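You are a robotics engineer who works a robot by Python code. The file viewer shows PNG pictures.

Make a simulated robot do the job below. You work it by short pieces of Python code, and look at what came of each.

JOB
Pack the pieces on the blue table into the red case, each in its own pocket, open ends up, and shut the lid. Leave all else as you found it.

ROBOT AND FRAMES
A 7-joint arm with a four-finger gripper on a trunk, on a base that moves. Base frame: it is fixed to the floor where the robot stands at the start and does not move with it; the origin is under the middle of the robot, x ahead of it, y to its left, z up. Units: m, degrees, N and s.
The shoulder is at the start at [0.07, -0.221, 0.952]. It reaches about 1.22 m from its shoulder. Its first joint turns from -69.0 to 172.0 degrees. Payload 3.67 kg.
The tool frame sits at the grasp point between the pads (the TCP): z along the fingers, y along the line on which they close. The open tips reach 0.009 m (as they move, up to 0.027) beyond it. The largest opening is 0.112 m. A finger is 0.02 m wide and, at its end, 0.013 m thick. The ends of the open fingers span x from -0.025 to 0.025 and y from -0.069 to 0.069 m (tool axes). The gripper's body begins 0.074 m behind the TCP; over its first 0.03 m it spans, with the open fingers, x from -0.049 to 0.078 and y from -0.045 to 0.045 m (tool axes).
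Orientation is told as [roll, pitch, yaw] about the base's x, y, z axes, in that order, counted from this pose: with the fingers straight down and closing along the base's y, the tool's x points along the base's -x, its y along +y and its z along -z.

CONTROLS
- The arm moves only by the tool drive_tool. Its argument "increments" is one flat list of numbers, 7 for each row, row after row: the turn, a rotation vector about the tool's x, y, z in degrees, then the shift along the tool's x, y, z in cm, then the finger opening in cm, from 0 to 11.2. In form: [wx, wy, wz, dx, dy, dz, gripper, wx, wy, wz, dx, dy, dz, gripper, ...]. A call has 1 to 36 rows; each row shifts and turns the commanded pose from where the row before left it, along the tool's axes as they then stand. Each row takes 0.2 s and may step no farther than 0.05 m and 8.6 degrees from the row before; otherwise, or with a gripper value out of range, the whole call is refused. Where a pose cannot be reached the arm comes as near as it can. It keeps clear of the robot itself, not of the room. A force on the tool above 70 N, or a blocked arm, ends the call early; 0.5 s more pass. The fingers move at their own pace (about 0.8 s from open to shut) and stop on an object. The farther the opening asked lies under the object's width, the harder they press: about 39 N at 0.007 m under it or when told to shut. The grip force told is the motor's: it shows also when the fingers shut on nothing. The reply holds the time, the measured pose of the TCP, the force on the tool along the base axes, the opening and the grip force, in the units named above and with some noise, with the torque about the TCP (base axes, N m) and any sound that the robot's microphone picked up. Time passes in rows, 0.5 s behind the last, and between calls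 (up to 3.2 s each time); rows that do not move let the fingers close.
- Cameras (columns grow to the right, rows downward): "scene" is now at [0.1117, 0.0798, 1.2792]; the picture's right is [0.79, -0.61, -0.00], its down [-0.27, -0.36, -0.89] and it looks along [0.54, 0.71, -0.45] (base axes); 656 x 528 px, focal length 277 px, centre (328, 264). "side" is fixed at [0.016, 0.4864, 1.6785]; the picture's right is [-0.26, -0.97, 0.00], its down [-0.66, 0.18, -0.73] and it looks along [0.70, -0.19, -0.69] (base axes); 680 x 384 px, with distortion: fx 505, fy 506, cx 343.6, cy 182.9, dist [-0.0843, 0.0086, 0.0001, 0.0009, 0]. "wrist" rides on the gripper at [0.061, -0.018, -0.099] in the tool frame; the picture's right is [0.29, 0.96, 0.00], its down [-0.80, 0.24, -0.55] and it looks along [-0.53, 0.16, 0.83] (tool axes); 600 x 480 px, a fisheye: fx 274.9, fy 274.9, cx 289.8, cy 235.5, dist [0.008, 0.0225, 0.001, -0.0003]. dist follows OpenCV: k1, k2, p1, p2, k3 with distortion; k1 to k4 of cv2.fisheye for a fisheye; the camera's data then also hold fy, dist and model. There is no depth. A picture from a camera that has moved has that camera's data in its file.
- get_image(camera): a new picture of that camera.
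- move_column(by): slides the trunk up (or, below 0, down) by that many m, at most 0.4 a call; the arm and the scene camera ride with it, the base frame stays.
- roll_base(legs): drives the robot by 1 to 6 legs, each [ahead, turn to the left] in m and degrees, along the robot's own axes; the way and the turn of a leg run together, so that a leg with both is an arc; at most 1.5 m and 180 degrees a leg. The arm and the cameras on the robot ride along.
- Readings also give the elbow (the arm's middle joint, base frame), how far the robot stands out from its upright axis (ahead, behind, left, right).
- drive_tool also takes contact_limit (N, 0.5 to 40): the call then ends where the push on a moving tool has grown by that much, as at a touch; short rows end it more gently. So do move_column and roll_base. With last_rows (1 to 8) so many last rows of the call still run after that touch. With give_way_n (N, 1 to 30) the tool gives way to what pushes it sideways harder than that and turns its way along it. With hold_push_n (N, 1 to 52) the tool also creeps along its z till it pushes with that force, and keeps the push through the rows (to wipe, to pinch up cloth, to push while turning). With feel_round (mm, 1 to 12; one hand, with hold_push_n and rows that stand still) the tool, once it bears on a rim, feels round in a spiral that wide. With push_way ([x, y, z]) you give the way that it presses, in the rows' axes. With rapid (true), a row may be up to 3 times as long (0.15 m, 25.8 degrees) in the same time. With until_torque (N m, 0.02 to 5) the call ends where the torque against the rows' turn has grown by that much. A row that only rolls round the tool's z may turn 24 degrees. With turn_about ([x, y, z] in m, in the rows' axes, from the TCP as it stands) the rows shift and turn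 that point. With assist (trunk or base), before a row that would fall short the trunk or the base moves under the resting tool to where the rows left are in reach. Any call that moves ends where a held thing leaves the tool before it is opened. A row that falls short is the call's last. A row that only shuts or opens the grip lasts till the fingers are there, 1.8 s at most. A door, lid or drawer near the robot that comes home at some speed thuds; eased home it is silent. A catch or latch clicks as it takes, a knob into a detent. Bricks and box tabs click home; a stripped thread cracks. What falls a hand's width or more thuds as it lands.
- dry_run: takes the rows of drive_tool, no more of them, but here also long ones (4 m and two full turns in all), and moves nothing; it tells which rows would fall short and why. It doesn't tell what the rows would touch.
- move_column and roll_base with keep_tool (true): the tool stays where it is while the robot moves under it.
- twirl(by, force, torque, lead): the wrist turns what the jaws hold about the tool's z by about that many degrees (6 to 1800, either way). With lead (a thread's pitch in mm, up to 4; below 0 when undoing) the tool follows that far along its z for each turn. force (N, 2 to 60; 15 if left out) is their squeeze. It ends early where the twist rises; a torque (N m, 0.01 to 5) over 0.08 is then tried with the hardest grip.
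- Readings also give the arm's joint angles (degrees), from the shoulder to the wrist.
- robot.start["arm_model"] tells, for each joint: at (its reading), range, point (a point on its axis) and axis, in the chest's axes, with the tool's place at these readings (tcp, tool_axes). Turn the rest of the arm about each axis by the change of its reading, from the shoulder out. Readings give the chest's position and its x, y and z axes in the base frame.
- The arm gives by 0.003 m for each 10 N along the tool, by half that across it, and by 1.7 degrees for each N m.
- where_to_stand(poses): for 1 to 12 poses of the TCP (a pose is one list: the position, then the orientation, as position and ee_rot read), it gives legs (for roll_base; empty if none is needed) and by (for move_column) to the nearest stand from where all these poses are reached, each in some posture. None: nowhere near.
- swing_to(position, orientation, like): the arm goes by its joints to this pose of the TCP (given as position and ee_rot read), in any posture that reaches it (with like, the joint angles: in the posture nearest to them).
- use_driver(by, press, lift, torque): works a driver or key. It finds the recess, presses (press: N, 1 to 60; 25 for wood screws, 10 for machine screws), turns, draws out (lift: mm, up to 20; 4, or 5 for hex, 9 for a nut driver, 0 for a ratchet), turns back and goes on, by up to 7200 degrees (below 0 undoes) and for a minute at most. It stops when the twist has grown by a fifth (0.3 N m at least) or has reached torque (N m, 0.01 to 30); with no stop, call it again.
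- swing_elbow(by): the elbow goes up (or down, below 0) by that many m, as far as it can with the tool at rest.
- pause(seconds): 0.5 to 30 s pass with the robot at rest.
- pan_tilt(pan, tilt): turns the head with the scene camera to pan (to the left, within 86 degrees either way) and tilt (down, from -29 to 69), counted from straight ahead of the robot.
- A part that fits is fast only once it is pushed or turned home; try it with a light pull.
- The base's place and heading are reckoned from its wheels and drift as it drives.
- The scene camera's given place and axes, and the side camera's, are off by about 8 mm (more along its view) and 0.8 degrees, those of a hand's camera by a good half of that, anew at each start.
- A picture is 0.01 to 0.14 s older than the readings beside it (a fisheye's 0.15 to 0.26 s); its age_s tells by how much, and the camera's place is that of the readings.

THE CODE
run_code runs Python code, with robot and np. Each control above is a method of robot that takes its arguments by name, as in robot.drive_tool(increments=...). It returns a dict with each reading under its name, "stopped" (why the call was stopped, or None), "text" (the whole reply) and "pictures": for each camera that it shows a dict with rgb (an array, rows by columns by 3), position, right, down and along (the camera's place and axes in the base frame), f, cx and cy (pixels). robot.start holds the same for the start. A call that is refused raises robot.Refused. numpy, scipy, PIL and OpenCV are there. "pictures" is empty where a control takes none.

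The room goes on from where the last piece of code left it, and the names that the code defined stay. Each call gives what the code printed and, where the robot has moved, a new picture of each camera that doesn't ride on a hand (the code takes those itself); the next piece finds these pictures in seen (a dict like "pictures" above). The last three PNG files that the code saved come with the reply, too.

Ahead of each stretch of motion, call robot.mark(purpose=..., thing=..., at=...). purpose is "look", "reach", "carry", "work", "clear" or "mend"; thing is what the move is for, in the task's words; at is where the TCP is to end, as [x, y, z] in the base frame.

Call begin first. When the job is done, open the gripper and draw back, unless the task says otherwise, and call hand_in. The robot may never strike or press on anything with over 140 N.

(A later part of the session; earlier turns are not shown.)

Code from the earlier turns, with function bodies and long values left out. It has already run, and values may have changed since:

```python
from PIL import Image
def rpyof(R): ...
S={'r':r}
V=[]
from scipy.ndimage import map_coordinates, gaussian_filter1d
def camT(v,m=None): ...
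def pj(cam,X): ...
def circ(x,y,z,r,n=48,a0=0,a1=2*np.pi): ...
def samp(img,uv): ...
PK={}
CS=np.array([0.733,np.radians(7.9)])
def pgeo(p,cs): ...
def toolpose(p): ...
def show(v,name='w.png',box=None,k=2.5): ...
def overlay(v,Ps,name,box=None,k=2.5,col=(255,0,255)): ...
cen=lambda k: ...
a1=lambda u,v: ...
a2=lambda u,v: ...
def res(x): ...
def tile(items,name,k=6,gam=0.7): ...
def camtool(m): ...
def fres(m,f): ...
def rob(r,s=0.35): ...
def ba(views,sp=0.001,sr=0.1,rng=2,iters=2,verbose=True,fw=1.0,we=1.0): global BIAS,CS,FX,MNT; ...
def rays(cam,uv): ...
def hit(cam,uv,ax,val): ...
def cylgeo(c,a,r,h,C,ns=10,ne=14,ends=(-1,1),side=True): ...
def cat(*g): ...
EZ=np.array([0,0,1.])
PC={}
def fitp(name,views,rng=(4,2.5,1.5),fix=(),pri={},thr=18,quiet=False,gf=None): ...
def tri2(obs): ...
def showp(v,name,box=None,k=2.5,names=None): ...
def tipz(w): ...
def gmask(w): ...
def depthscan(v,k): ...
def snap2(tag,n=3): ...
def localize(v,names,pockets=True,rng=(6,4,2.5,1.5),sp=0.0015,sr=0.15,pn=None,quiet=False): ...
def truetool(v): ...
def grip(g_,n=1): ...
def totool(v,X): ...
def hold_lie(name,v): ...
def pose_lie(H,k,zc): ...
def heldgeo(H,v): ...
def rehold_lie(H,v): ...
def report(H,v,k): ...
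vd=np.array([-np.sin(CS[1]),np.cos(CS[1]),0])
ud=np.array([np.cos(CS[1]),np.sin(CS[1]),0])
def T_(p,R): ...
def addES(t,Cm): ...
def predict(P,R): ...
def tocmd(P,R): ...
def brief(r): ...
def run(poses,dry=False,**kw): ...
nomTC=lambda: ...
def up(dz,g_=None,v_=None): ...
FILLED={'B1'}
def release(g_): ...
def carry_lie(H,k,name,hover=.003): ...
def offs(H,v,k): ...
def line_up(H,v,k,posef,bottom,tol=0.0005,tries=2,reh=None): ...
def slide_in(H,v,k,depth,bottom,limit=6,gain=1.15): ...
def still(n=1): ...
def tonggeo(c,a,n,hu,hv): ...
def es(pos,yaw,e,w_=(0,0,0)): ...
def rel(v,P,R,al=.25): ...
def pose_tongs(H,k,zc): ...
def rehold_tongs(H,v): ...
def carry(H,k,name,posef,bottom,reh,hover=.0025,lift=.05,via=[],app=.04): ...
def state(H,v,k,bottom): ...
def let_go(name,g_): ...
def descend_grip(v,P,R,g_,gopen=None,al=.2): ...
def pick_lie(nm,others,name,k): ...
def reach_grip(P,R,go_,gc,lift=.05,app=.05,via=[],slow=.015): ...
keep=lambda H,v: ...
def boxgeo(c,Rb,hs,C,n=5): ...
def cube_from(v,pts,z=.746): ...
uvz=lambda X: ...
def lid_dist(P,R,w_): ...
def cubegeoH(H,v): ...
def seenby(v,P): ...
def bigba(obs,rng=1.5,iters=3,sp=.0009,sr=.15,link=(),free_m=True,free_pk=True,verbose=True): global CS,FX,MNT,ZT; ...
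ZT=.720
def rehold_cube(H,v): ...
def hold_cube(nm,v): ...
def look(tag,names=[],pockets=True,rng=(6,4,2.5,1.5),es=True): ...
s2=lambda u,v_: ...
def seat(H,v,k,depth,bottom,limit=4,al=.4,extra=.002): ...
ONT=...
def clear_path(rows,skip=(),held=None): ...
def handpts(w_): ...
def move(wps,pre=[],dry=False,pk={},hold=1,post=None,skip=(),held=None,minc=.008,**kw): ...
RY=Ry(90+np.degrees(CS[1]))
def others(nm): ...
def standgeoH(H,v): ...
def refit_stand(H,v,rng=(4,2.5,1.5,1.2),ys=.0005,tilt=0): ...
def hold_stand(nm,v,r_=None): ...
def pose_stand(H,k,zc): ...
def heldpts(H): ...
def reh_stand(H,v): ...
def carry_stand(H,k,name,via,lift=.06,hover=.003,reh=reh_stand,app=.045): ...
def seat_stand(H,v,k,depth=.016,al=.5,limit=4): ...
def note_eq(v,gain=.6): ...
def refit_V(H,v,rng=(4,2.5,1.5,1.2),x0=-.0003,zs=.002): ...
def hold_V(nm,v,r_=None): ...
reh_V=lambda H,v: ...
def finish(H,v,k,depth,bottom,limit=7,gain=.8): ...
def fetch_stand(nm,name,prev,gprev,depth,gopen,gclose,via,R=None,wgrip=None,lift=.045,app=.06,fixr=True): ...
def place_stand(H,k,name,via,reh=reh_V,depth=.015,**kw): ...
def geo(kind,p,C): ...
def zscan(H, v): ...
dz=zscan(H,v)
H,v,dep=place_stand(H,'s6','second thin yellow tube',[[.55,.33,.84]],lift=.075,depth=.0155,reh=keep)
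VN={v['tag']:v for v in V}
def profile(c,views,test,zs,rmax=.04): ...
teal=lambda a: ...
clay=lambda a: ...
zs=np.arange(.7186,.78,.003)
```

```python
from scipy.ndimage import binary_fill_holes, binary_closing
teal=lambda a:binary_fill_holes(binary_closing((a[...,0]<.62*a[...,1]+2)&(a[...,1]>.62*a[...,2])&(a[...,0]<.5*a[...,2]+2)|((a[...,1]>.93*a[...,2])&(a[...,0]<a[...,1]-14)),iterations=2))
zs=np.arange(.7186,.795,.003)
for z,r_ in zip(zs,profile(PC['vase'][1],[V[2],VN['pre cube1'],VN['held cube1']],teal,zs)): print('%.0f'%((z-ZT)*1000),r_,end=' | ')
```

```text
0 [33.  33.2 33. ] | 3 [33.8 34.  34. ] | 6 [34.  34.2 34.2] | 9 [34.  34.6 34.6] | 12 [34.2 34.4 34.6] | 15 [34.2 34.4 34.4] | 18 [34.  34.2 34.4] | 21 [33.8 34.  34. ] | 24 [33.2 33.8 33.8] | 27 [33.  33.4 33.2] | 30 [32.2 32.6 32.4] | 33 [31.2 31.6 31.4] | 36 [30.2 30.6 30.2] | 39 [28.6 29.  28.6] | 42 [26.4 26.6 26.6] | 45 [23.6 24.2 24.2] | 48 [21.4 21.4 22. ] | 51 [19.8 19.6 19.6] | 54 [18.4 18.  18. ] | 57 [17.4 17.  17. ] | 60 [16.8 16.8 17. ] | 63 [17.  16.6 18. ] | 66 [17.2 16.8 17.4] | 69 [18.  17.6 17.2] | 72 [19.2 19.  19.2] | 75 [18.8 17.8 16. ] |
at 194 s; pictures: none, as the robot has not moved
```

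```python
LA=np.radians(6.5)
def lid_pts_dist(X):
    u=(X[:,:2]-PK['s6'][:2])@ud[:2]-.1212; v_=(X[:,:2]-PK['s6'][:2])@vd[:2]; z=X[:,2]-.7486
    Q=np.c_[u*np.sin(LA)+z*np.cos(LA),u*np.cos(LA)-z*np.sin(LA),v_]; best=9
    for lo,hi in [((0,0,-.025),(.243,.062,-.019)),((0,0,.369),(.243,.062,.375)),((0,0,-.025),(.005,.062,.375)),((.235,0,-.025),(.243,.062,.375)),((0,.052,-.025),(.243,.062,.375)),((.24,.02,.11),(.28,.04,.24))]:
        best=min(best,np.linalg.norm(np.maximum(np.maximum(np.array(lo)-Q,Q-np.array(hi)),0),axis=1).min())
    return best
def lid_dist(P,R,w_): return lid_pts_dist(P+handpts(w_)@R.T)
def handpts(w_):
    P=[[x,y,z] for x in np.linspace(-.049,.03,9) for y in np.linspace(-.046,.046,7) for z in(-.074,-.09,-.105,-.12,-.135,-.15)]
    P+=[[x,y,z] for x in(.045,.06,.08) for y in(-.04,.005) for z in(-.085,-.105,-.13)]
    P+=[[x,s*(w_/2+y),tipz(w_)+z] for x in(-.026,-.013,0,.013,.026) for s in(-1,1) for y,z in((0,.001),(.014,.001),(.015,-.02),(.023,-.048))]
    P+=[[.045*np.cos(a),.045*np.sin(a),z] for a in np.linspace(0,6.28,16) for z in(-.17,-.185,-.2,-.222,-.245)]
    return np.array(P)
def clear_path(rows,skip=(),held=None):
    best={}
    for i,(P,R,g_) in enumerate(rows):
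        P=P+predict(P,R)[0]; X=P+np.vstack([handpts(g_)]+([held] if held is not None else []))@R.T; best['lid']=min(best.get('lid',9),lid_pts_dist(X))
        for nm,rad in list(ONT.items())+list(INC.items()):
            if nm in skip: continue
            p=PC[nm][1] if nm in ONT else rad[:3]; rad=rad if nm in ONT else rad[3]
            d=np.hypot(np.maximum(np.hypot(*(X[:,:2]-p[:2]).T)-rad,0),np.maximum(X[:,2]-p[2],0)).min(); best[nm]=min(best.get(nm,9),d)
    o_={k:round(float(x)*1000) for k,x in best.items() if x<.03}; print('   clearance mm',o_); return min(best.values())
INC={k:np.r_[PK[k][:2],z,r_] for k,z,r_ in [('c1',.759,.0165),('c2',.759,.0165),('c3',.759,.0165),('s1',.757,.012),('s2',.757,.012),('s3',.762,.009)]}
fitp('vase',[V[2],VN['pre cube1'],VN['held cube1'],V[1],V[3]],rng=(2,1.5))
PC['vfoot']=('foot',np.r_[PC['vase'][1][:2],.0338]); fitp('vfoot',[V[2],VN['pre cube1'],VN['held cube1'],V[3]],rng=(2,1.5))
PC['vase']=('rim',np.r_[PC['vase'][1]]); 
def others(nm): return [k for k in ONT if k!=nm]+[f for f,k in(('vfoot','vase'),('bfoot','bowl')) if k in ONT and k!=nm]
def fetch(nm,name,prev,gprev,depth,gopen,gclose,via,wgrip,lift=.045,app=.06,fix=(2,3,4),extra=[],R=None):
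    R=RY if R is None else R; p=PC[nm][1]; Pg=np.r_[p[:2],p[2]-depth+tipz(wgrip)]
    wp=lambda:[up(lift)]+[(x,R,gopen) for x in via]+[(Pg+[0,0,app],R,gopen),(Pg+[0,0,.015],R,gopen),(Pg,R,gopen,.004)]
    g0=S['g']; S['g']=gprev; move(wp(),skip=(nm,),dry=True); S['g']=g0
    let_go(prev,gprev); robot.mark(purpose='reach',thing=name,at=list(Pg))
    move(wp(),skip=(nm,),pk=dict(vend=.002)); print('   lean',S['r']['chest axes'][1][2])
    v=snap2('at '+nm); v['d']=np.r_[0,0,0,(v['tcp']-toolpose(v)[0])*.5]; S['v']=v
    localize(v,others(nm)+[nm]+extra,False,rng=(6,4,2.5,1.5),sp=.0008,sr=.08); t=truetool(v); addES(t,S['C'])
    p=fitp(nm,[v],rng=(3,2,1.5),fix=fix); off=np.r_[p[:2]-t[0][:2],0]; print('   true',t[0],'true-cmd',np.round((t[0]-S['C'][0])*1000,1),'piece off the middle mm',off*1000,'dz',(t[0][2]-Pg[2])*1000)
    assert np.linalg.norm(off)<.005
    P1=S['C'][0]+(off*.8 if np.linalg.norm(off)>.001 else 0)
    run(([(P1,S['C'][1],gopen)] if np.linalg.norm(off)>.001 else [])+[(P1,S['C'][1],gclose)])
    del ONT[nm]; v2=snap2('held '+nm); v2['d']=v['d']+np.r_[0,0,0,((v2['tcp']-toolpose(v2)[0])-(v['tcp']-toolpose(v)[0]))*.5]; S['v']=v2
    if others(nm): localize(v2,others(nm),False,rng=(4,2.5,1.5),sp=.0008,sr=.08)
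    print('   true',truetool(v2)[0],rpyof(truetool(v2)[1])); return v2
v=fetch('vase','teal vase','second thin yellow tube',.021,.019,.056,.0345,[[.58,.40,.865]],.039,lift=.05,app=.055,fix=(2,3),extra=['vfoot'])
showp(V[-2],'w1.png',k=2,names=['vase','vfoot','diff','cup']); showp(v,'w2.png',(200,80,400,320),4,names=['vase','vfoot'])
```

```text
vase [750.3 434.7 792.1  20.2] [(40, 0.2), (40, 0.14), (39, 0.19), (15, 0.06)]
vfoot [750.5 435.   33.7] [(24, 0.2), (16, 0.1), (21, 0.31), (24, 0.24)]
   clearance mm {}
16 rows: every row is in reach
t 194.4 pos [0.5206, 0.5146, 0.7728] rot [0.2, 0.2, 98.4] F [-1.4, 0.7, 2.6] M [-0.06, 0.02, -0.04] w 0.0202 gf 0.1 q [117.8, 69.9, 62.8, 120.5, -82.4, -84.9, -25.0] elbow [0.3501, 0.0664, 1.0367]
   >> mean force: [-0.98, -0.18, 2.25]
   clearance mm {}
t 197.8 pos [0.7517, 0.435, 0.8004] rot [0.2, 0.1, 98.4] F [-0.4, -0.7, -0.1] M [0.0, -0.05, 0.0] w 0.0556 gf 0.0 q [114.5, 62.6, 63.0, 85.8, -78.7, -86.2, -53.0] elbow [0.3908, 0.1208, 1.0502]
   lean 0.0008
at vase n 77 med 0.15 d deg [-0.   -0.05  0.02] mm [-0.  -0.9  0.7]
vase [750.3 434.7 792.1  20.2] [(26, 0.06)]
   true [0.7518 0.4347 0.8021] true-cmd [ 0.7 -1.6  2.6] piece off the middle mm [-1.5256  0.0105  0.    ] dz 2.1341220479585976
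t 198.5 pos [0.7491, 0.4354, 0.8] rot [0.2, 0.1, 98.4] F [-0.4, -0.6, 0.2] M [0.04, -0.04, 0.03] w 0.0372 gf 9.4 q [114.5, 62.8, 62.9, 86.0, -78.7, -86.1, -52.9] elbow [0.39, 0.1176, 1.0506]
held vase n 33 med 0.20 d deg [ 0.02 -0.01  0.01] mm [-0.3 -1.1  0.2]
   true [0.7499 0.4335 0.7995] [ 0.316   0.0445 98.4081]
at 198 s; pictures: scene, side, w1.png, w2.png
```

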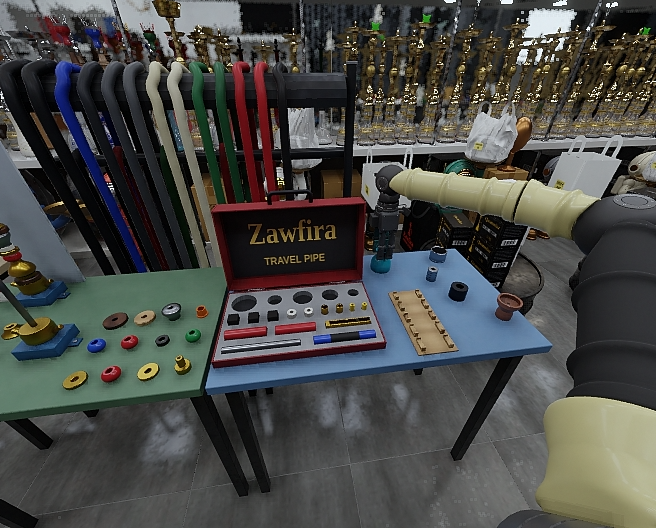

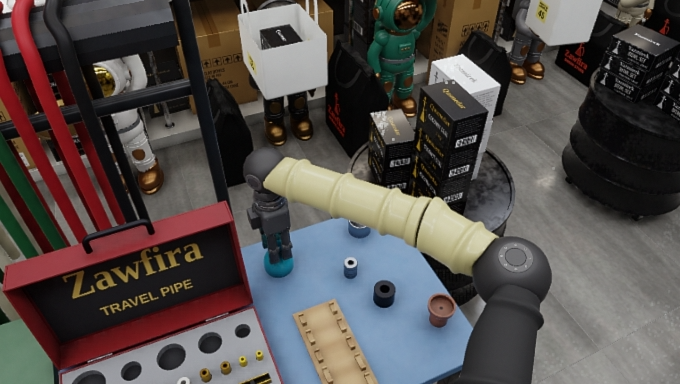

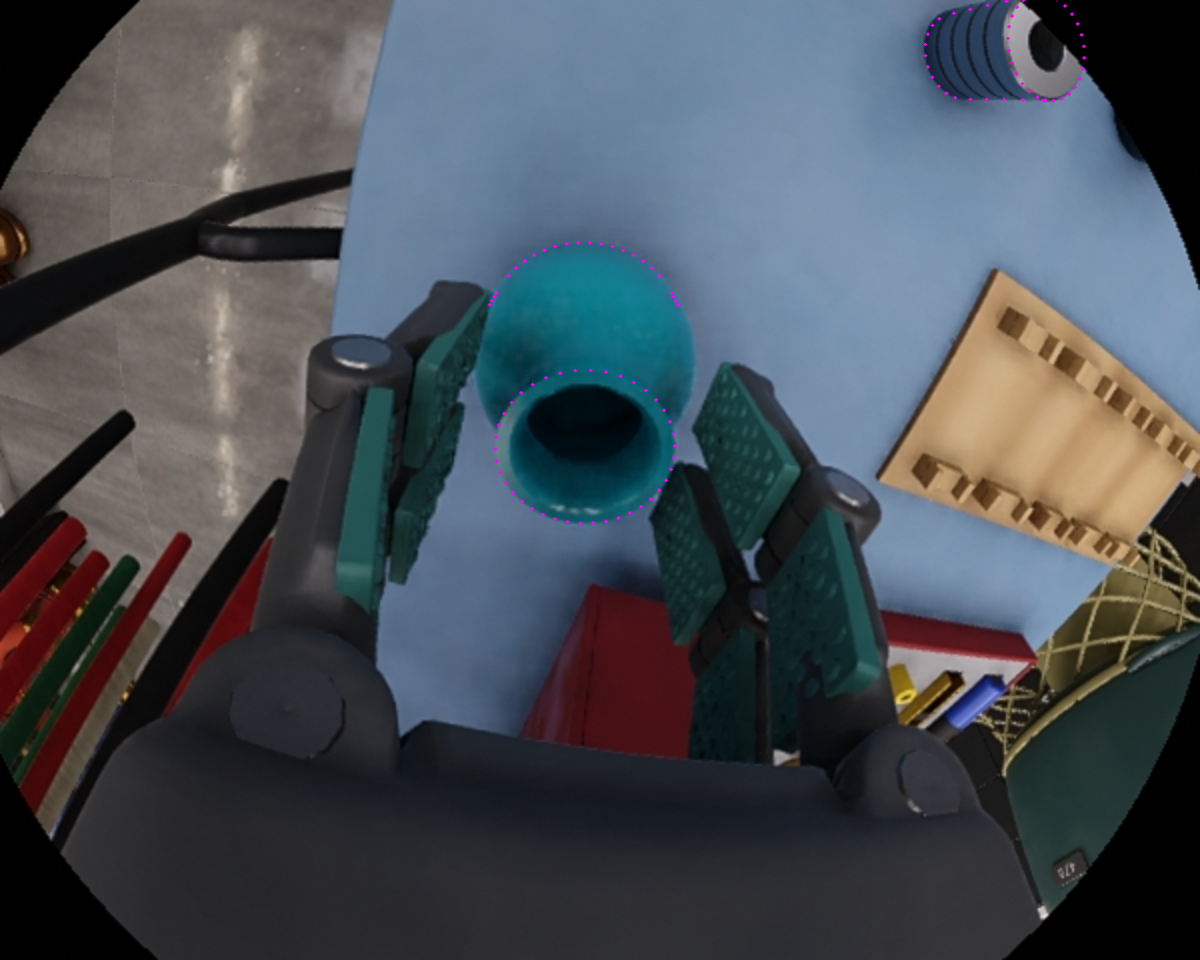

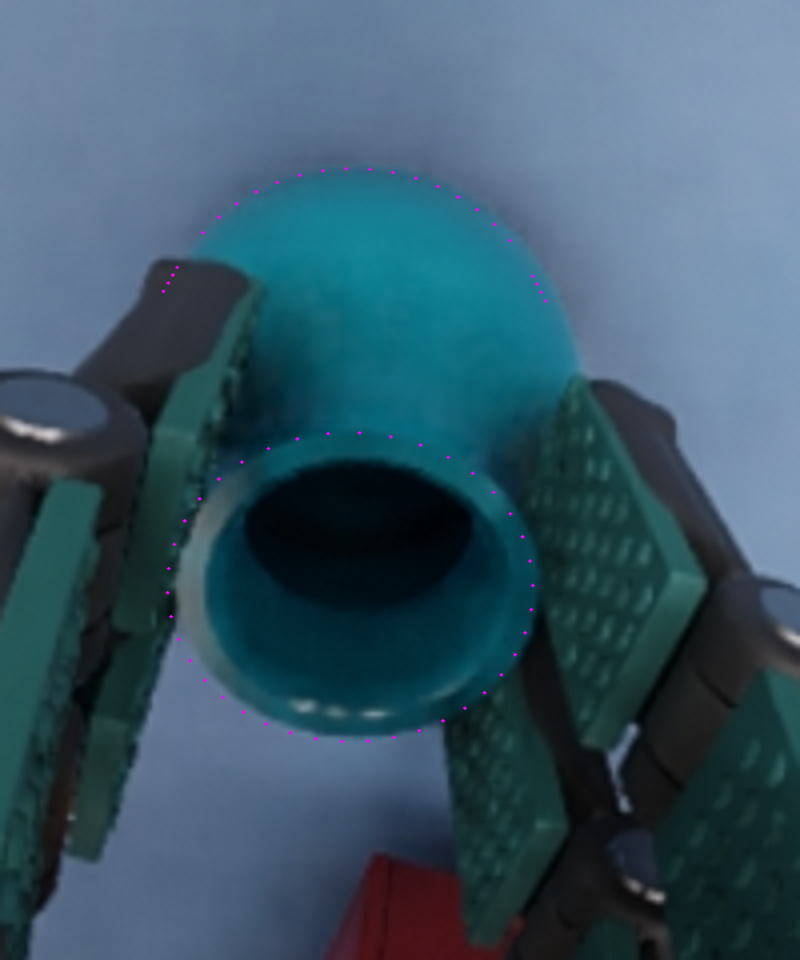

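```python
def footgeoH(H,v):
    pt,R=truetool(v); n=R@H['n']; c=pt+R@H['c']; e1=np.cross(n,[1,0,0]); e1/=np.linalg.norm(e1); e2=np.cross(n,e1); a=(np.arange(40)+.5)/40*2*np.pi
    N=np.cos(a)[:,None]*e1+np.sin(a)[:,None]*e2
    return cat(cylgeo(c,n,H['r'],H['h'],camT(v)[1],ns=4,ne=24,ends=(-1,)),(c+n*H['top']+H['rt']*N,N,np.cross(n,N)))
def refit_foot(H,v,rng=(3,2,1.5),tilt=.01,zs=.0005,thr=14):
    def mk(p):
        n=H['n']+np.r_[p[3:5],0]; return dict(H,c=H['c']+p[:3],n=n/np.linalg.norm(n))
    PC['_h']=('x',np.zeros(5)); p=fitp('_h',[v],rng=rng,thr=thr,gf=lambda p,C:footgeoH(mk(p),v),pri={2:(0,zs),3:(0,tilt),4:(0,tilt)}); del PC['_h']; H=mk(p); print('   in hand',H['c']*1000,H['n'],'top',(H['c']+H['n']*H['top'])*1000); return H
def hold_foot(nm,fn,v):
    p=PC[nm][1]; pt,R=truetool(v); H=dict(name=nm,c=totool(v,np.r_[p[:2],ZT+.008]),n=EZ@R,a=np.array([-1.,0,0]),r=PC[fn][1][2],h=.008,top=p[2]-ZT-.008,rt=p[3]); return refit_foot(H,v)
grip(.031); v2=snap2('held vase b'); v2['d']=v['d']+np.r_[0,0,0,toolpose(v)[0]-toolpose(v2)[0]]; localize(v2,['diff'],False,rng=(3,2,1.5),sp=.0008,sr=.08); v=S['v']=v2
H=hold_foot('vase','vfoot',v)
_sg=standgeoH
def standgeoH(H,v): return footgeoH(H,v) if 'top' in H else _sg(H,v)
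overlay(v,[footgeoH(H,v)[0]],'w3.png',(200,80,400,320),4)
H,v=carry_stand(H,'P1','teal vase',[[.60,.40,.868],[.525,.53,.868],[.50,.76,.868]],lift=.068,app=.03,reh=lambda H,v:refit_foot(H,v,rng=(2,1.5,1.2)))
overlay(v,[pgeo(PK['P1'],CS)[0],footgeoH(H,v)[0]],'w1.png',(200,80,400,320),5)
```

```text
t 199.1 pos [0.7492, 0.4354, 0.8001] rot [0.3, 0.1, 98.4] F [-0.3, 0.1, 0.5] M [-0.02, 0.02, -0.01] w 0.0372 gf 29.3 q [114.5, 62.8, 62.9, 85.9, -78.6, -86.1, -52.9] elbow [0.3893, 0.1204, 1.0503]
   >> mean force: [-0.1, -0.01, -0.18]
held vase b n 29 med 0.20 d deg [ 0.05 -0.03 -0.01] mm [-0.4 -1.1  0.2]
_h [ 0.3  1.1  0.8 -0.9 -3.9] [(49, 0.21)]
   in hand [-0.8827  0.0424 73.7152] [-0.0003  0.0028 -1.    ] top [-0.9044  0.2254  8.2302]
   clearance mm {'lid': 20, 'c1': 21, 'c2': 22, 'c3': 25, 's1': 29, 's2': 29, 's3': 24}
t 203.8 pos [0.5428, 0.8467, 0.8254] rot [0.3, 0.1, 98.4] F [-0.3, -0.4, -0.3] M [0.04, -0.01, 0.01] w 0.0372 gf 29.1 q [112.7, 32.0, 69.3, 96.3, -71.4, -80.4, -13.9] elbow [0.463, 0.3776, 1.1184]
over P1 n 86 med 0.06 d deg [-0.08 -0.03  0.05] mm [-0.3 -0.6  1.8]
   true [0.5433 0.8458 0.8273] [ 0.2   0.09 98.42] true-cmd [ 2.  -0.2  0. ]
_h [ 0.3  0.  -0.3 -2.  -1.1] [(51, 0.14)]
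   in hand [-0.5754  0.0731 73.426 ] [-0.0024  0.0017 -1.    ] top [-0.7305  0.1872  7.941 ]
held vs P1 : du 0.54 dv 0.59 mm, middle over foam 11.6 mm axis [-0.0015  1.     -0.0015]
   predicted eq [ 1.5181 -1.2912 -0.2721]
at 204 s; pictures: scene, side, w3.png, w1.png
```

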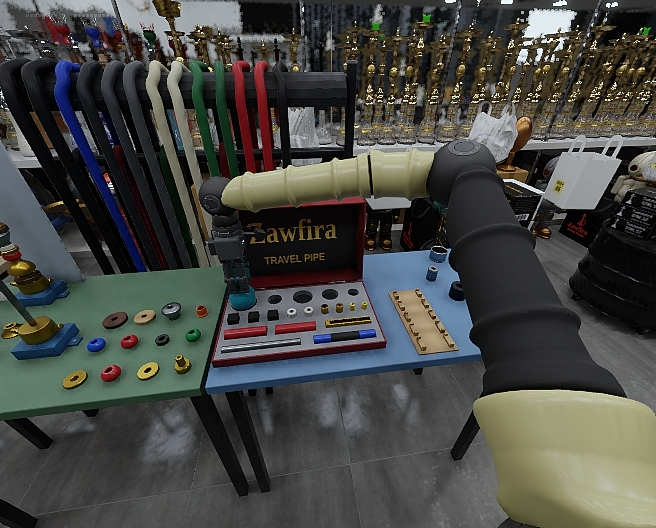

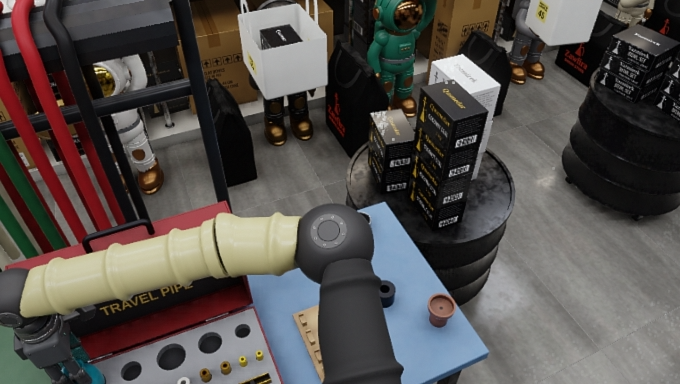

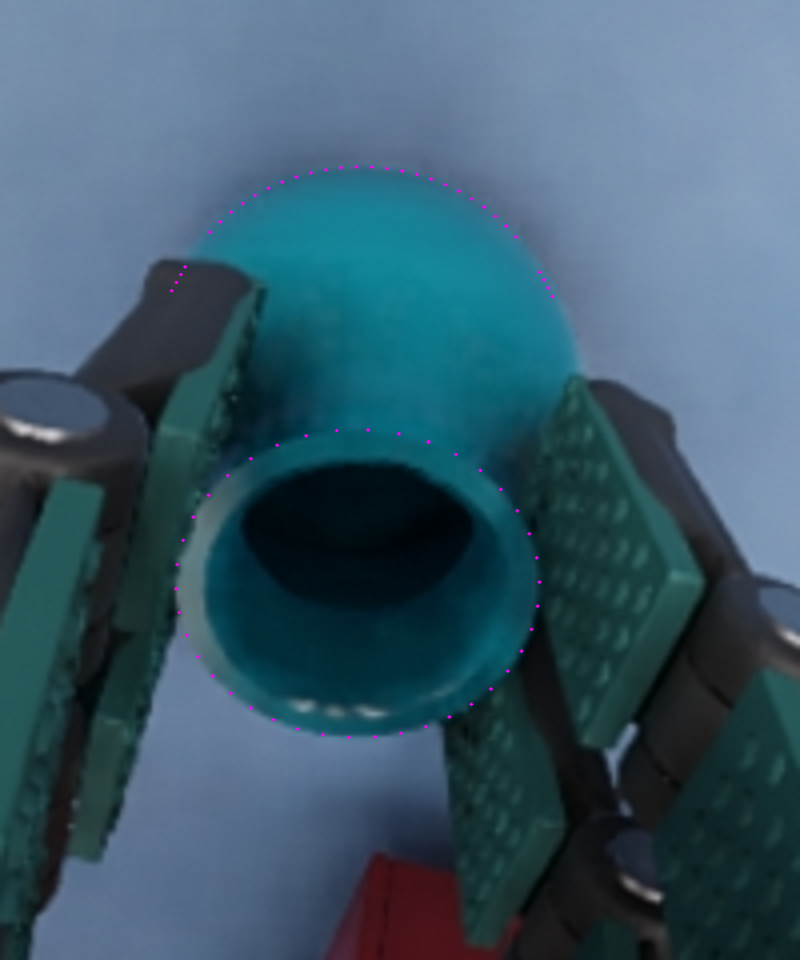

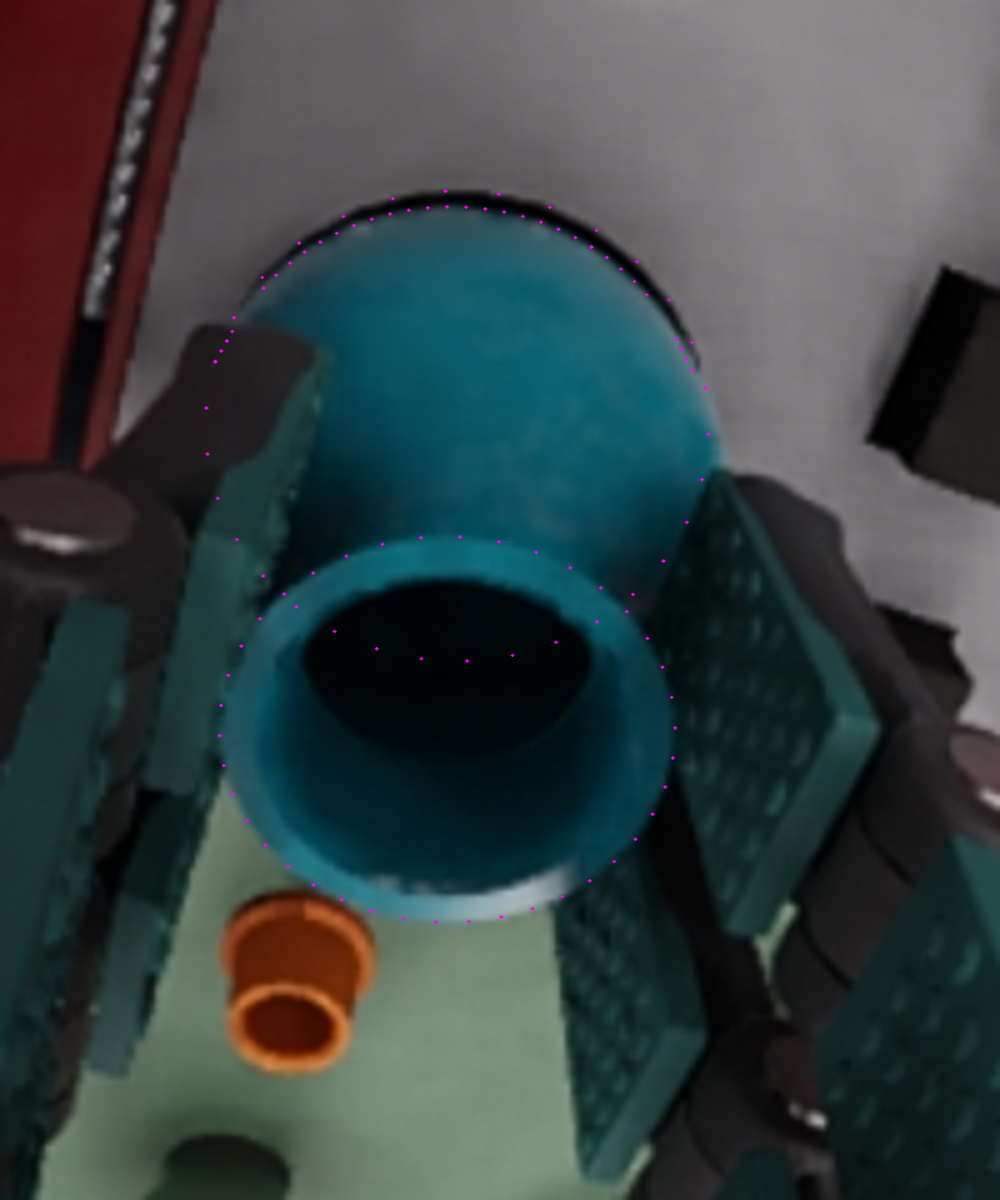

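```python
import inspect
v,dep=seat_stand(H,v,'P1',depth=.016,al=.7,limit=5)
print(dep, S['r']['text'])
```

```text
correction [-0.31 -0.33 -0.  ]
t 206.5 pos [0.544, 0.8465, 0.8076] rot [0.5, -0.1, 98.3] F [-1.1, 1.4, 1.5] M [0.02, 0.06, 0.05] w 0.0372 gf 29.4 q [112.0, 31.9, 68.2, 96.6, -72.0, -78.9, -13.8] elbow [0.4656, 0.3788, 1.1123]
   >> stopped in row 10: the force on the tool changed by as much as was asked; the commanded pose now lies on the row's line, as far along as the tool got
in P1 n 78 med 0.06 d deg [0.04 0.   0.05] mm [-0.9 -0.5 -0.9]
   true [0.5436 0.8457 0.8078] [ 0.26  0.09 98.39] true-cmd [ 2.6  0.1 -0.3]
held vs P1 : du 0.75 dv 0.51 mm, middle over foam -7.9 mm axis [-0.001   1.     -0.0015]
   depth in pocket 15.9 mm, tips over foam 38.6 mm
0.015881331759943877 time: 206.5
position: [0.544, 0.8465, 0.8076]
ee_rot: [0.5, -0.1, 98.3]
contact_force: [-1.1, 1.4, 1.5]
moment: [0.02, 0.06, 0.05]
width: 0.0372
gripper_force: 29.4
joint angles: [112.0, 31.9, 68.2, 96.6, -72.0, -78.9, -13.8]
elbow: [0.4656, 0.3788, 1.1123]
joints allow a turn about the tool's z of: [240.0, -160.0]
trunk travel left (down, up): [-0.4, 0.44]
robot x, y, heading: [-0.183, 0.5826, 25.6]
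stands out: [0.832, 0.28, 0.3, 0.56]
chest position: [-0.1874, 0.5859, 0.9525]
chest axes: [[0.9037, 0.4282, -0.0002], [-0.4282, 0.9037, 0.0004], [0.0003, -0.0003, 1.0]]
head pan, tilt: [-24.1, 34.0]
stopped in row 10: the force on the tool changed by as much as was asked; the commanded pose now lies on the row's line, as far along as the tool got
at 206 s; pictures: scene, side, w2.png
```

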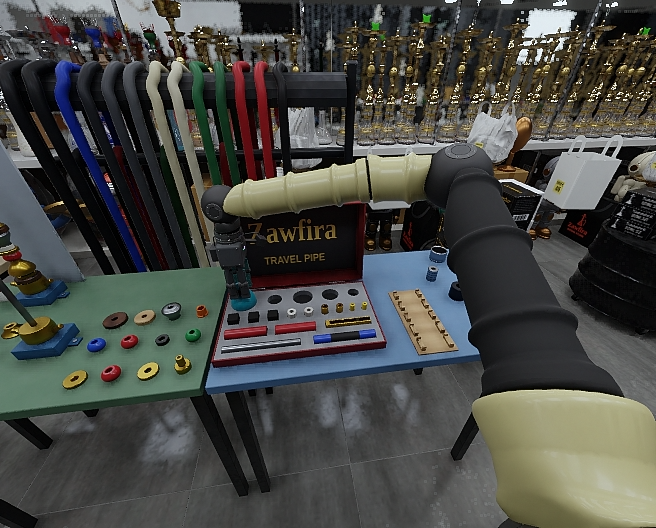

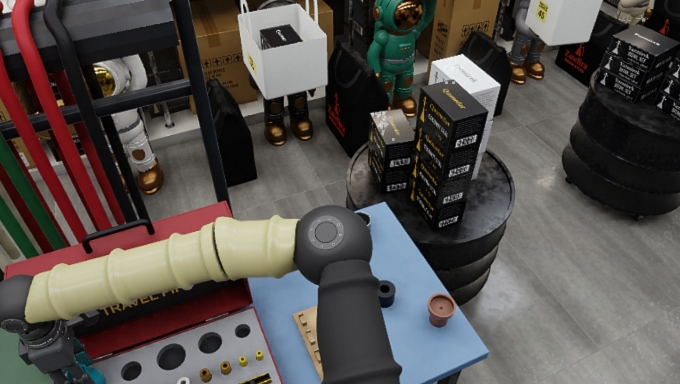

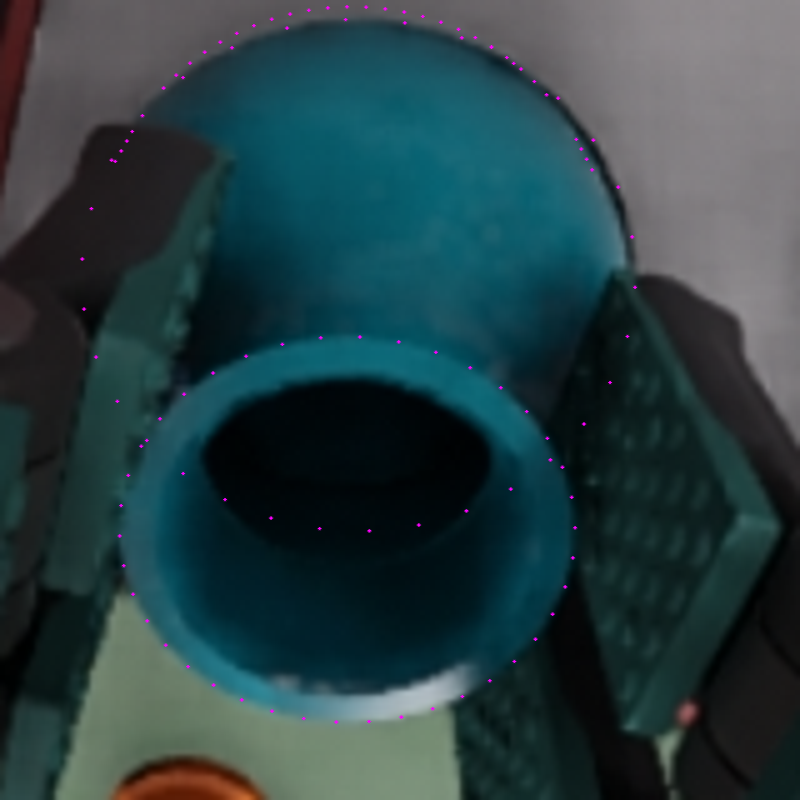

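```python
note_eq(v); FILLED.add('P1'); INC['P1']=np.r_[PK['P1'][:2],.80,.035]
print(H)
for k in ['bowl','bfoot','cup','ring','diff']: print(k,PC[k])
for k in ['P1','P2','P3','P4','P5']: print(k,PK[k])
print(ONT); print(INC)
```

```text
{'name': 'vase', 'c': array([-0.0006,  0.0001,  0.0734]), 'n': array([-0.0024,  0.0017, -1.    ]), 'a': array([-1.,  0.,  0.]), 'r': np.float64(0.033661662765046306), 'h': 0.008, 'top': np.float64(0.06548527510867952), 'rt': np.float64(0.020168332776870086)}
bowl ('rim', array([0.5207, 0.1349, 0.7763, 0.0289]))
bfoot ('foot', array([0.5194, 0.1349, 0.0192]))
cup ('stand', array([0.8072, 0.2218, 0.7544, 0.0272, 0.7185]))
ring ('stand', array([0.6003, 0.2294, 0.7574, 0.0226, 0.7189]))
diff ('stand', array([0.686 , 0.2806, 0.7603, 0.0147, 0.7184]))
P1 [0.5425 0.8455 0.0347]
P2 [0.5567 0.7627 0.0203]
P3 [0.5681 0.6846 0.0288]
P4 [0.5796 0.6064 0.0243]
P5 [0.5895 0.5392 0.0163]
{'diff': 0.016, 'ring': 0.024, 'cup': 0.029, 'bowl': 0.032}
{'c1': array([0.4726, 0.8534, 0.759 , 0.0165]), 'c2': array([0.4799, 0.8039, 0.759 , 0.0165]), 'c3': array([0.4871, 0.7545, 0.759 , 0.0165]), 's1': array([0.4941, 0.707 , 0.757 , 0.012 ]), 's2': array([0.5006, 0.6625, 0.757 , 0.012 ]), 's3': array([0.5069, 0.62  , 0.762 , 0.009 ]), 'P1': array([0.5425, 0.8455, 0.8   , 0.035 ])}
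at 206 s; pictures: none, as the robot has not moved
```

```python
INC.pop('P1'); 
v=fetch('bowl','clay bowl','teal vase',.052,.014,.074,.051,[np.array([.528,.60,.872]),np.array([.522,.30,.868])],.056,lift=.05,app=.055,fix=(2,3),extra=['bfoot'])
INC['P1']=np.r_[PK['P1'][:2],.80,.035]
H=hold_foot('bowl','bfoot',v)
overlay(v,[footgeoH(H,v)[0]],'w1.png',(200,100,420,320),4)
Image.fromarray(v['rgb']).resize((1200,960)).save('w2.png')
```

```text
clearance mm {'lid': 23}
25 rows: every row is in reach
t 207.1 pos [0.5443, 0.8462, 0.8073] rot [0.5, -0.1, 98.3] F [0.5, -0.2, 0.3] M [0.0, 0.01, 0.01] w 0.0524 gf 0.1 q [112.0, 31.9, 68.2, 96.5, -72.0, -78.9, -13.8] elbow [0.468, 0.3783, 1.1115]
   >> mean force: [-0.56, 0.08, -0.17]
   clearance mm {'lid': 23}
t 212.9 pos [0.5216, 0.1318, 0.7872] rot [0.2, 0.1, 98.4] F [-0.1, -0.4, -0.1] M [-0.01, 0.01, -0.01] w 0.0746 gf 0.0 q [129.9, 107.0, 66.5, 112.3, -94.8, -108.2, -66.2] elbow [0.114, -0.077, 0.8644]
   lean 0.0044
at bowl n 99 med 0.23 d deg [ 0.07 -0.13 -0.02] mm [-0.3  2.6 -1.6]
bowl [520.6 134.9 776.3  28.9] [(37, 0.08)]
   true [0.5223 0.1349 0.7869] true-cmd [1.3 0.9 0.9] piece off the middle mm [-1.6462 -0.0086  0.    ] dz -0.5839383077607119
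t 214.5 pos [0.5194, 0.1338, 0.7868] rot [0.2, 0.0, 98.5] F [0.3, 0.4, -0.3] M [0.03, 0.0, 0.03] w 0.0559 gf 22.6 q [129.9, 107.0, 66.7, 113.1, -94.6, -108.5, -65.4] elbow [0.114, -0.077, 0.8644]
held bowl n 66 med 0.25 d deg [ 0.02 -0.02  0.03] mm [-1.7 -0.  -0.8]
   true [0.5184 0.1337 0.7868] [ 0.1667 -0.0846 98.4521]
_h [-0.4  2.4 -1.8 -0.8 -2.5] [(49, 0.12)]
   in hand [-1.2389 -0.1307 58.3892] [-0.0022  0.0004 -1.    ] top [-1.35   -0.1119  8.7099]
at 214 s; pictures: scene, side, w1.png, w2.png
```

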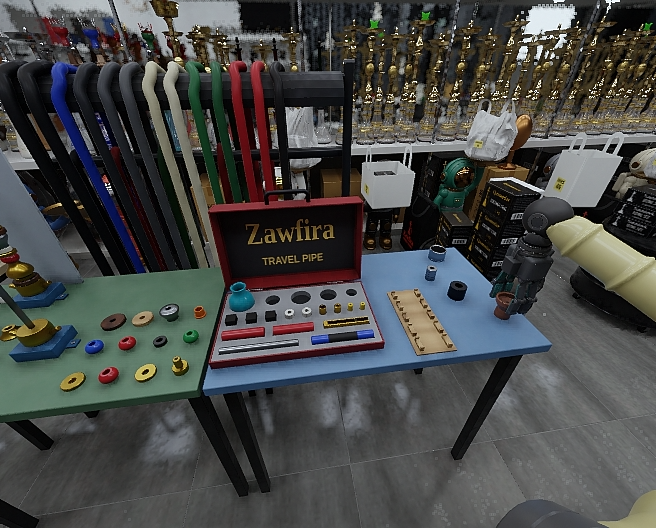

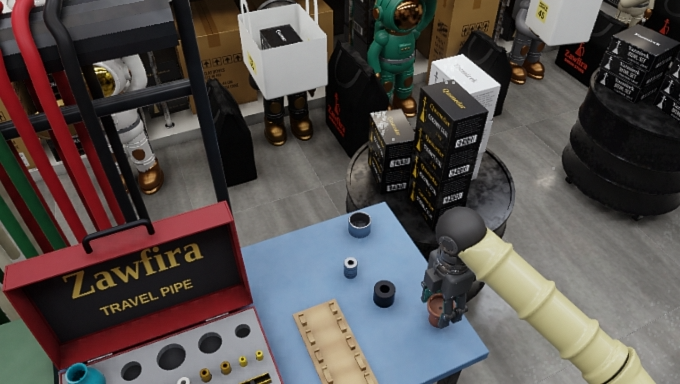

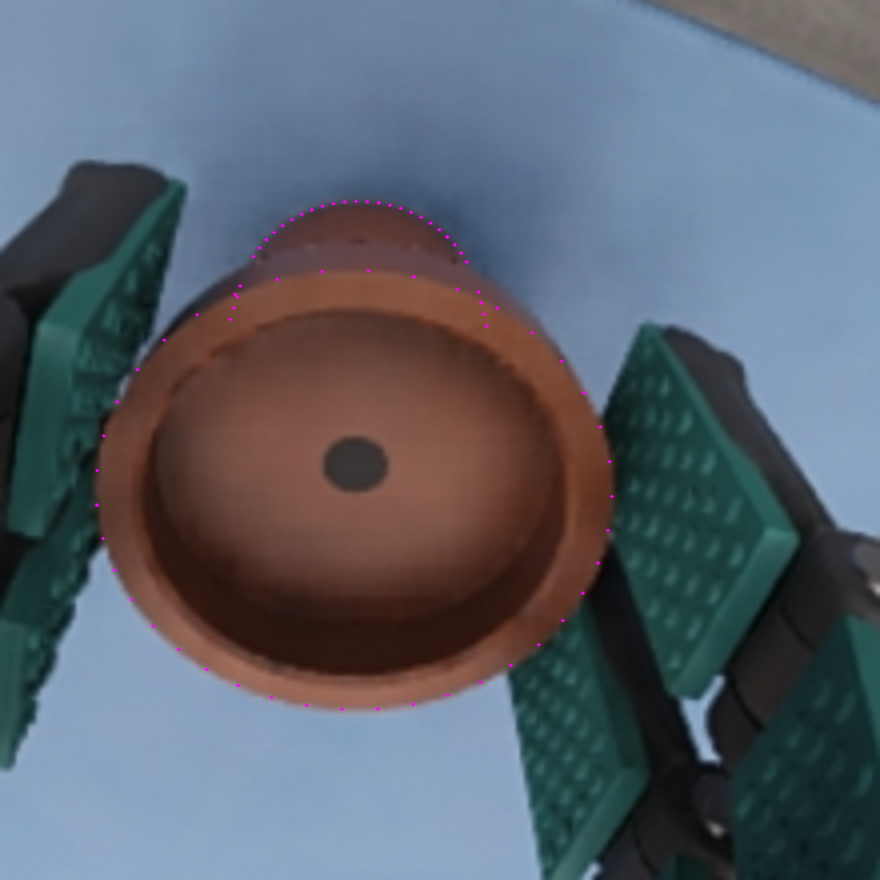

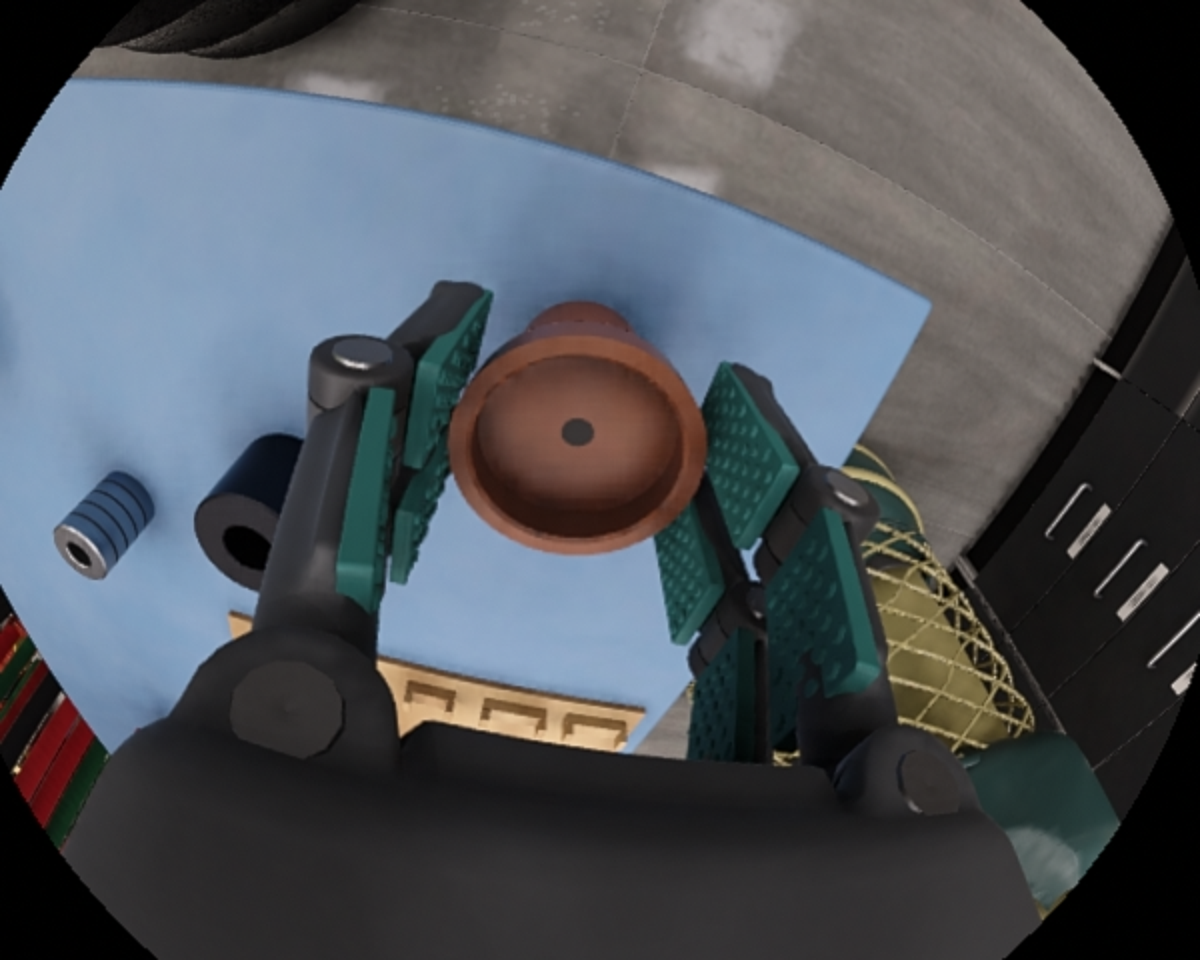

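```python
def circ_t(v,c,r,n=72):
    pt,R=truetool(v); a=(np.arange(n)+.5)/n*2*np.pi; N=np.c_[np.cos(a),np.sin(a),0*a]; T=np.c_[-np.sin(a),np.cos(a),0*a]
    return pt+(c+r*N)@R.T,N@R.T,T@R.T
for tag,c0 in (('at bowl',[-.0002,.0016,.0106]),('held bowl',[-.0013,-.0001,.0087])):
    vv=V[tag]
    PC['_h']=('x',np.r_[c0,.0289]); p=fitp('_h',[vv],rng=(3,2,1.5),thr=10,fix=(3,),gf=lambda p,C:circ_t(vv,p[:3],p[3]))
    PC['_h']=('x',np.r_[p[:3],.0235]); q=fitp('_h',[vv],rng=(5,3,2,1.5),thr=10,fix=(2,),gf=lambda p,C:circ_t(vv,p[:3],p[3]))
    overlay(vv,[circ_t(vv,p[:3],p[3])[0],circ_t(vv,q[:3],q[3])[0]],'w_%s.png'%tag[:2],(210,130,370,290),6)
del PC['_h']
```

```text
Traceback (most recent call last):
  File "code83", line 5, in <module>
    vv=V[tag]
       ~^^^^^
TypeError: list indices must be integers or slices, not str
at 214 s; pictures: none, as the robot has not moved
```

```python
Vt=lambda tag:[x for x in V if x.get('tag')==tag][-1]
for tag,c0 in (('at bowl',[-.0002,.0016,.0106]),('held bowl',[-.0013,-.0001,.0087])):
    vv=Vt(tag)
    PC['_h']=('x',np.r_[c0,.0289]); p=fitp('_h',[vv],rng=(3,2,1.5),thr=10,fix=(3,),gf=lambda p,C:circ_t(vv,p[:3],p[3]))
    PC['_h']=('x',np.r_[p[:3],.0235]); q=fitp('_h',[vv],rng=(5,3,2,1.5),thr=10,fix=(2,),gf=lambda p,C:circ_t(vv,p[:3],p[3]))
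    overlay(vv,[circ_t(vv,p[:3],p[3])[0],circ_t(vv,q[:3],q[3])[0]],'w_%s.png'%tag[:2],(210,130,370,290),6)
del PC['_h']
```

```text
_h [-0.3  1.5 10.7 28.9] [(68, 0.09)]
_h [ 0.6  1.2 10.7 23.9] [(71, 0.27)]
_h [-1.3 -0.1  8.5 28.9] [(41, 0.07)]
_h [-0.4 -0.2  8.5 23.9] [(63, 0.23)]
at 214 s; pictures: w_at.png, w_he.png
```

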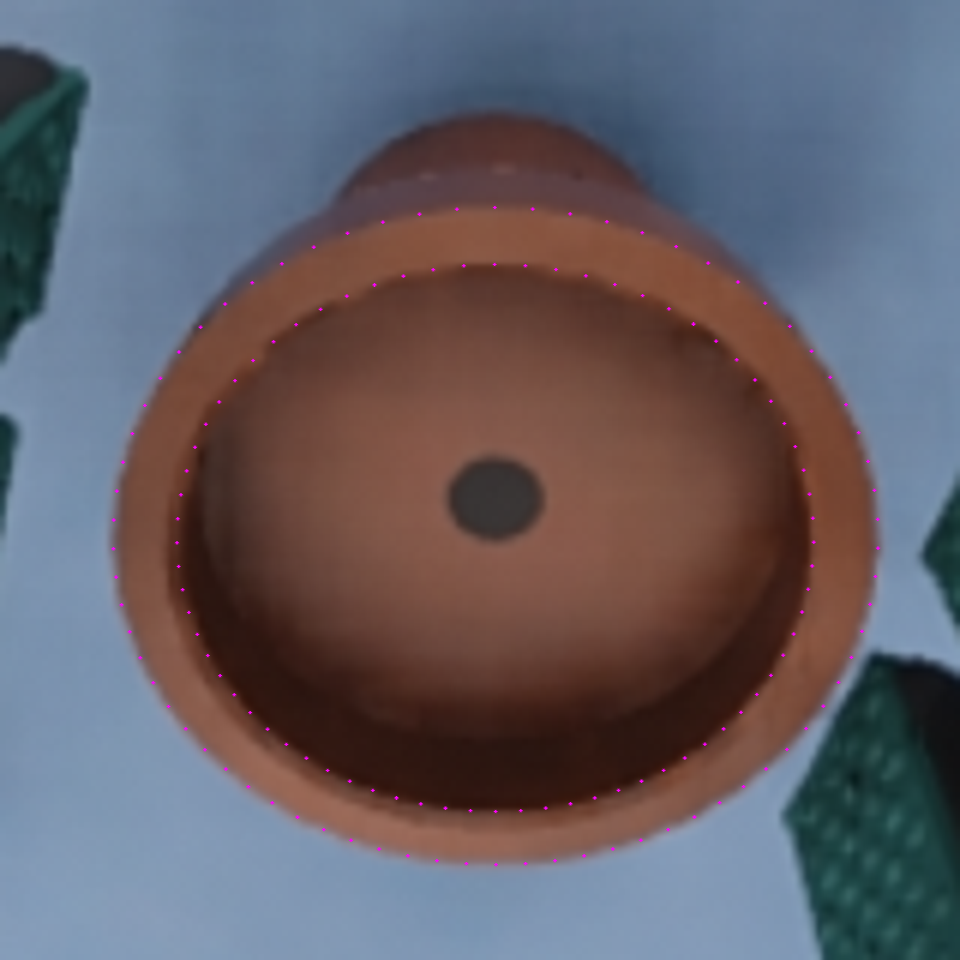

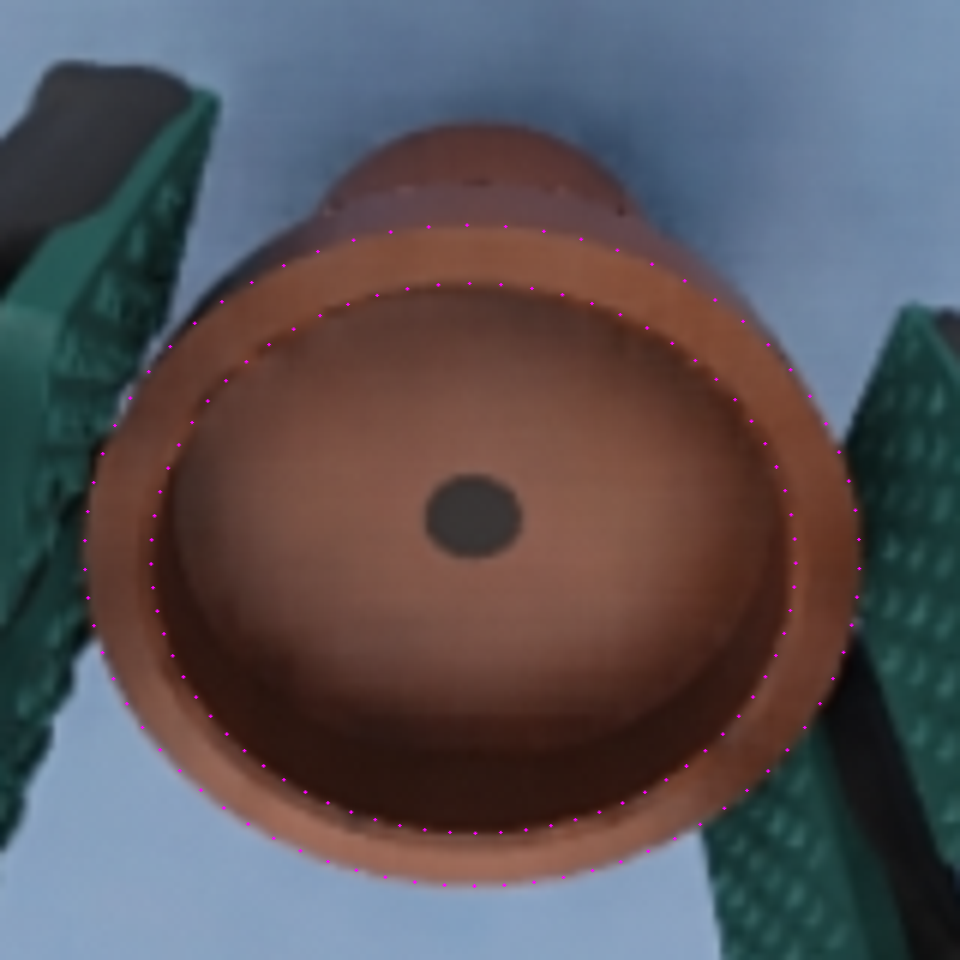

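```python
reh_F=lambda H,v:refit_foot(H,v,rng=(2.5,1.5,1.2))
H,v=carry_stand(H,'P2','clay bowl',[np.array([.533,.42,.858])],lift=.06,reh=reh_F,app=.04)
overlay(v,[pgeo(PK['P2'],CS)[0],footgeoH(H,v)[0]],'w1.png',(210,110,370,290),5)
```

```text
clearance mm {'c3': 29, 'P1': 29}
t 219.1 pos [0.5568, 0.7636, 0.8114] rot [0.3, 0.1, 98.5] F [-0.8, 0.5, -0.1] M [0.0, 0.0, -0.01] w 0.0559 gf 22.8 q [114.7, 40.5, 66.0, 102.2, -72.9, -79.3, -16.9] elbow [0.4541, 0.299, 1.1133]
over P2 n 89 med 0.06 d deg [ 0.03  0.03 -0.05] mm [ 1.1 -0.   0.9]
   true [0.557  0.7622 0.8136] [ 0.2  -0.01 98.51] true-cmd [2.1 0.4 1.7]
_h [ 0.5 -0.1 -0.8 -3.   0.6] [(50, 0.1)]
   in hand [-0.7749 -0.2174 57.5959] [-0.0052  0.001  -1.    ] top [-1.0333 -0.1701  7.9172]
held vs P2 : du 0.21 dv 0.18 mm, middle over foam 13.7 mm axis [-0.0031  1.      0.0001]
   predicted eq [ 1.91   -0.3496 -0.253 ]
at 219 s; pictures: scene, side, w1.png
```

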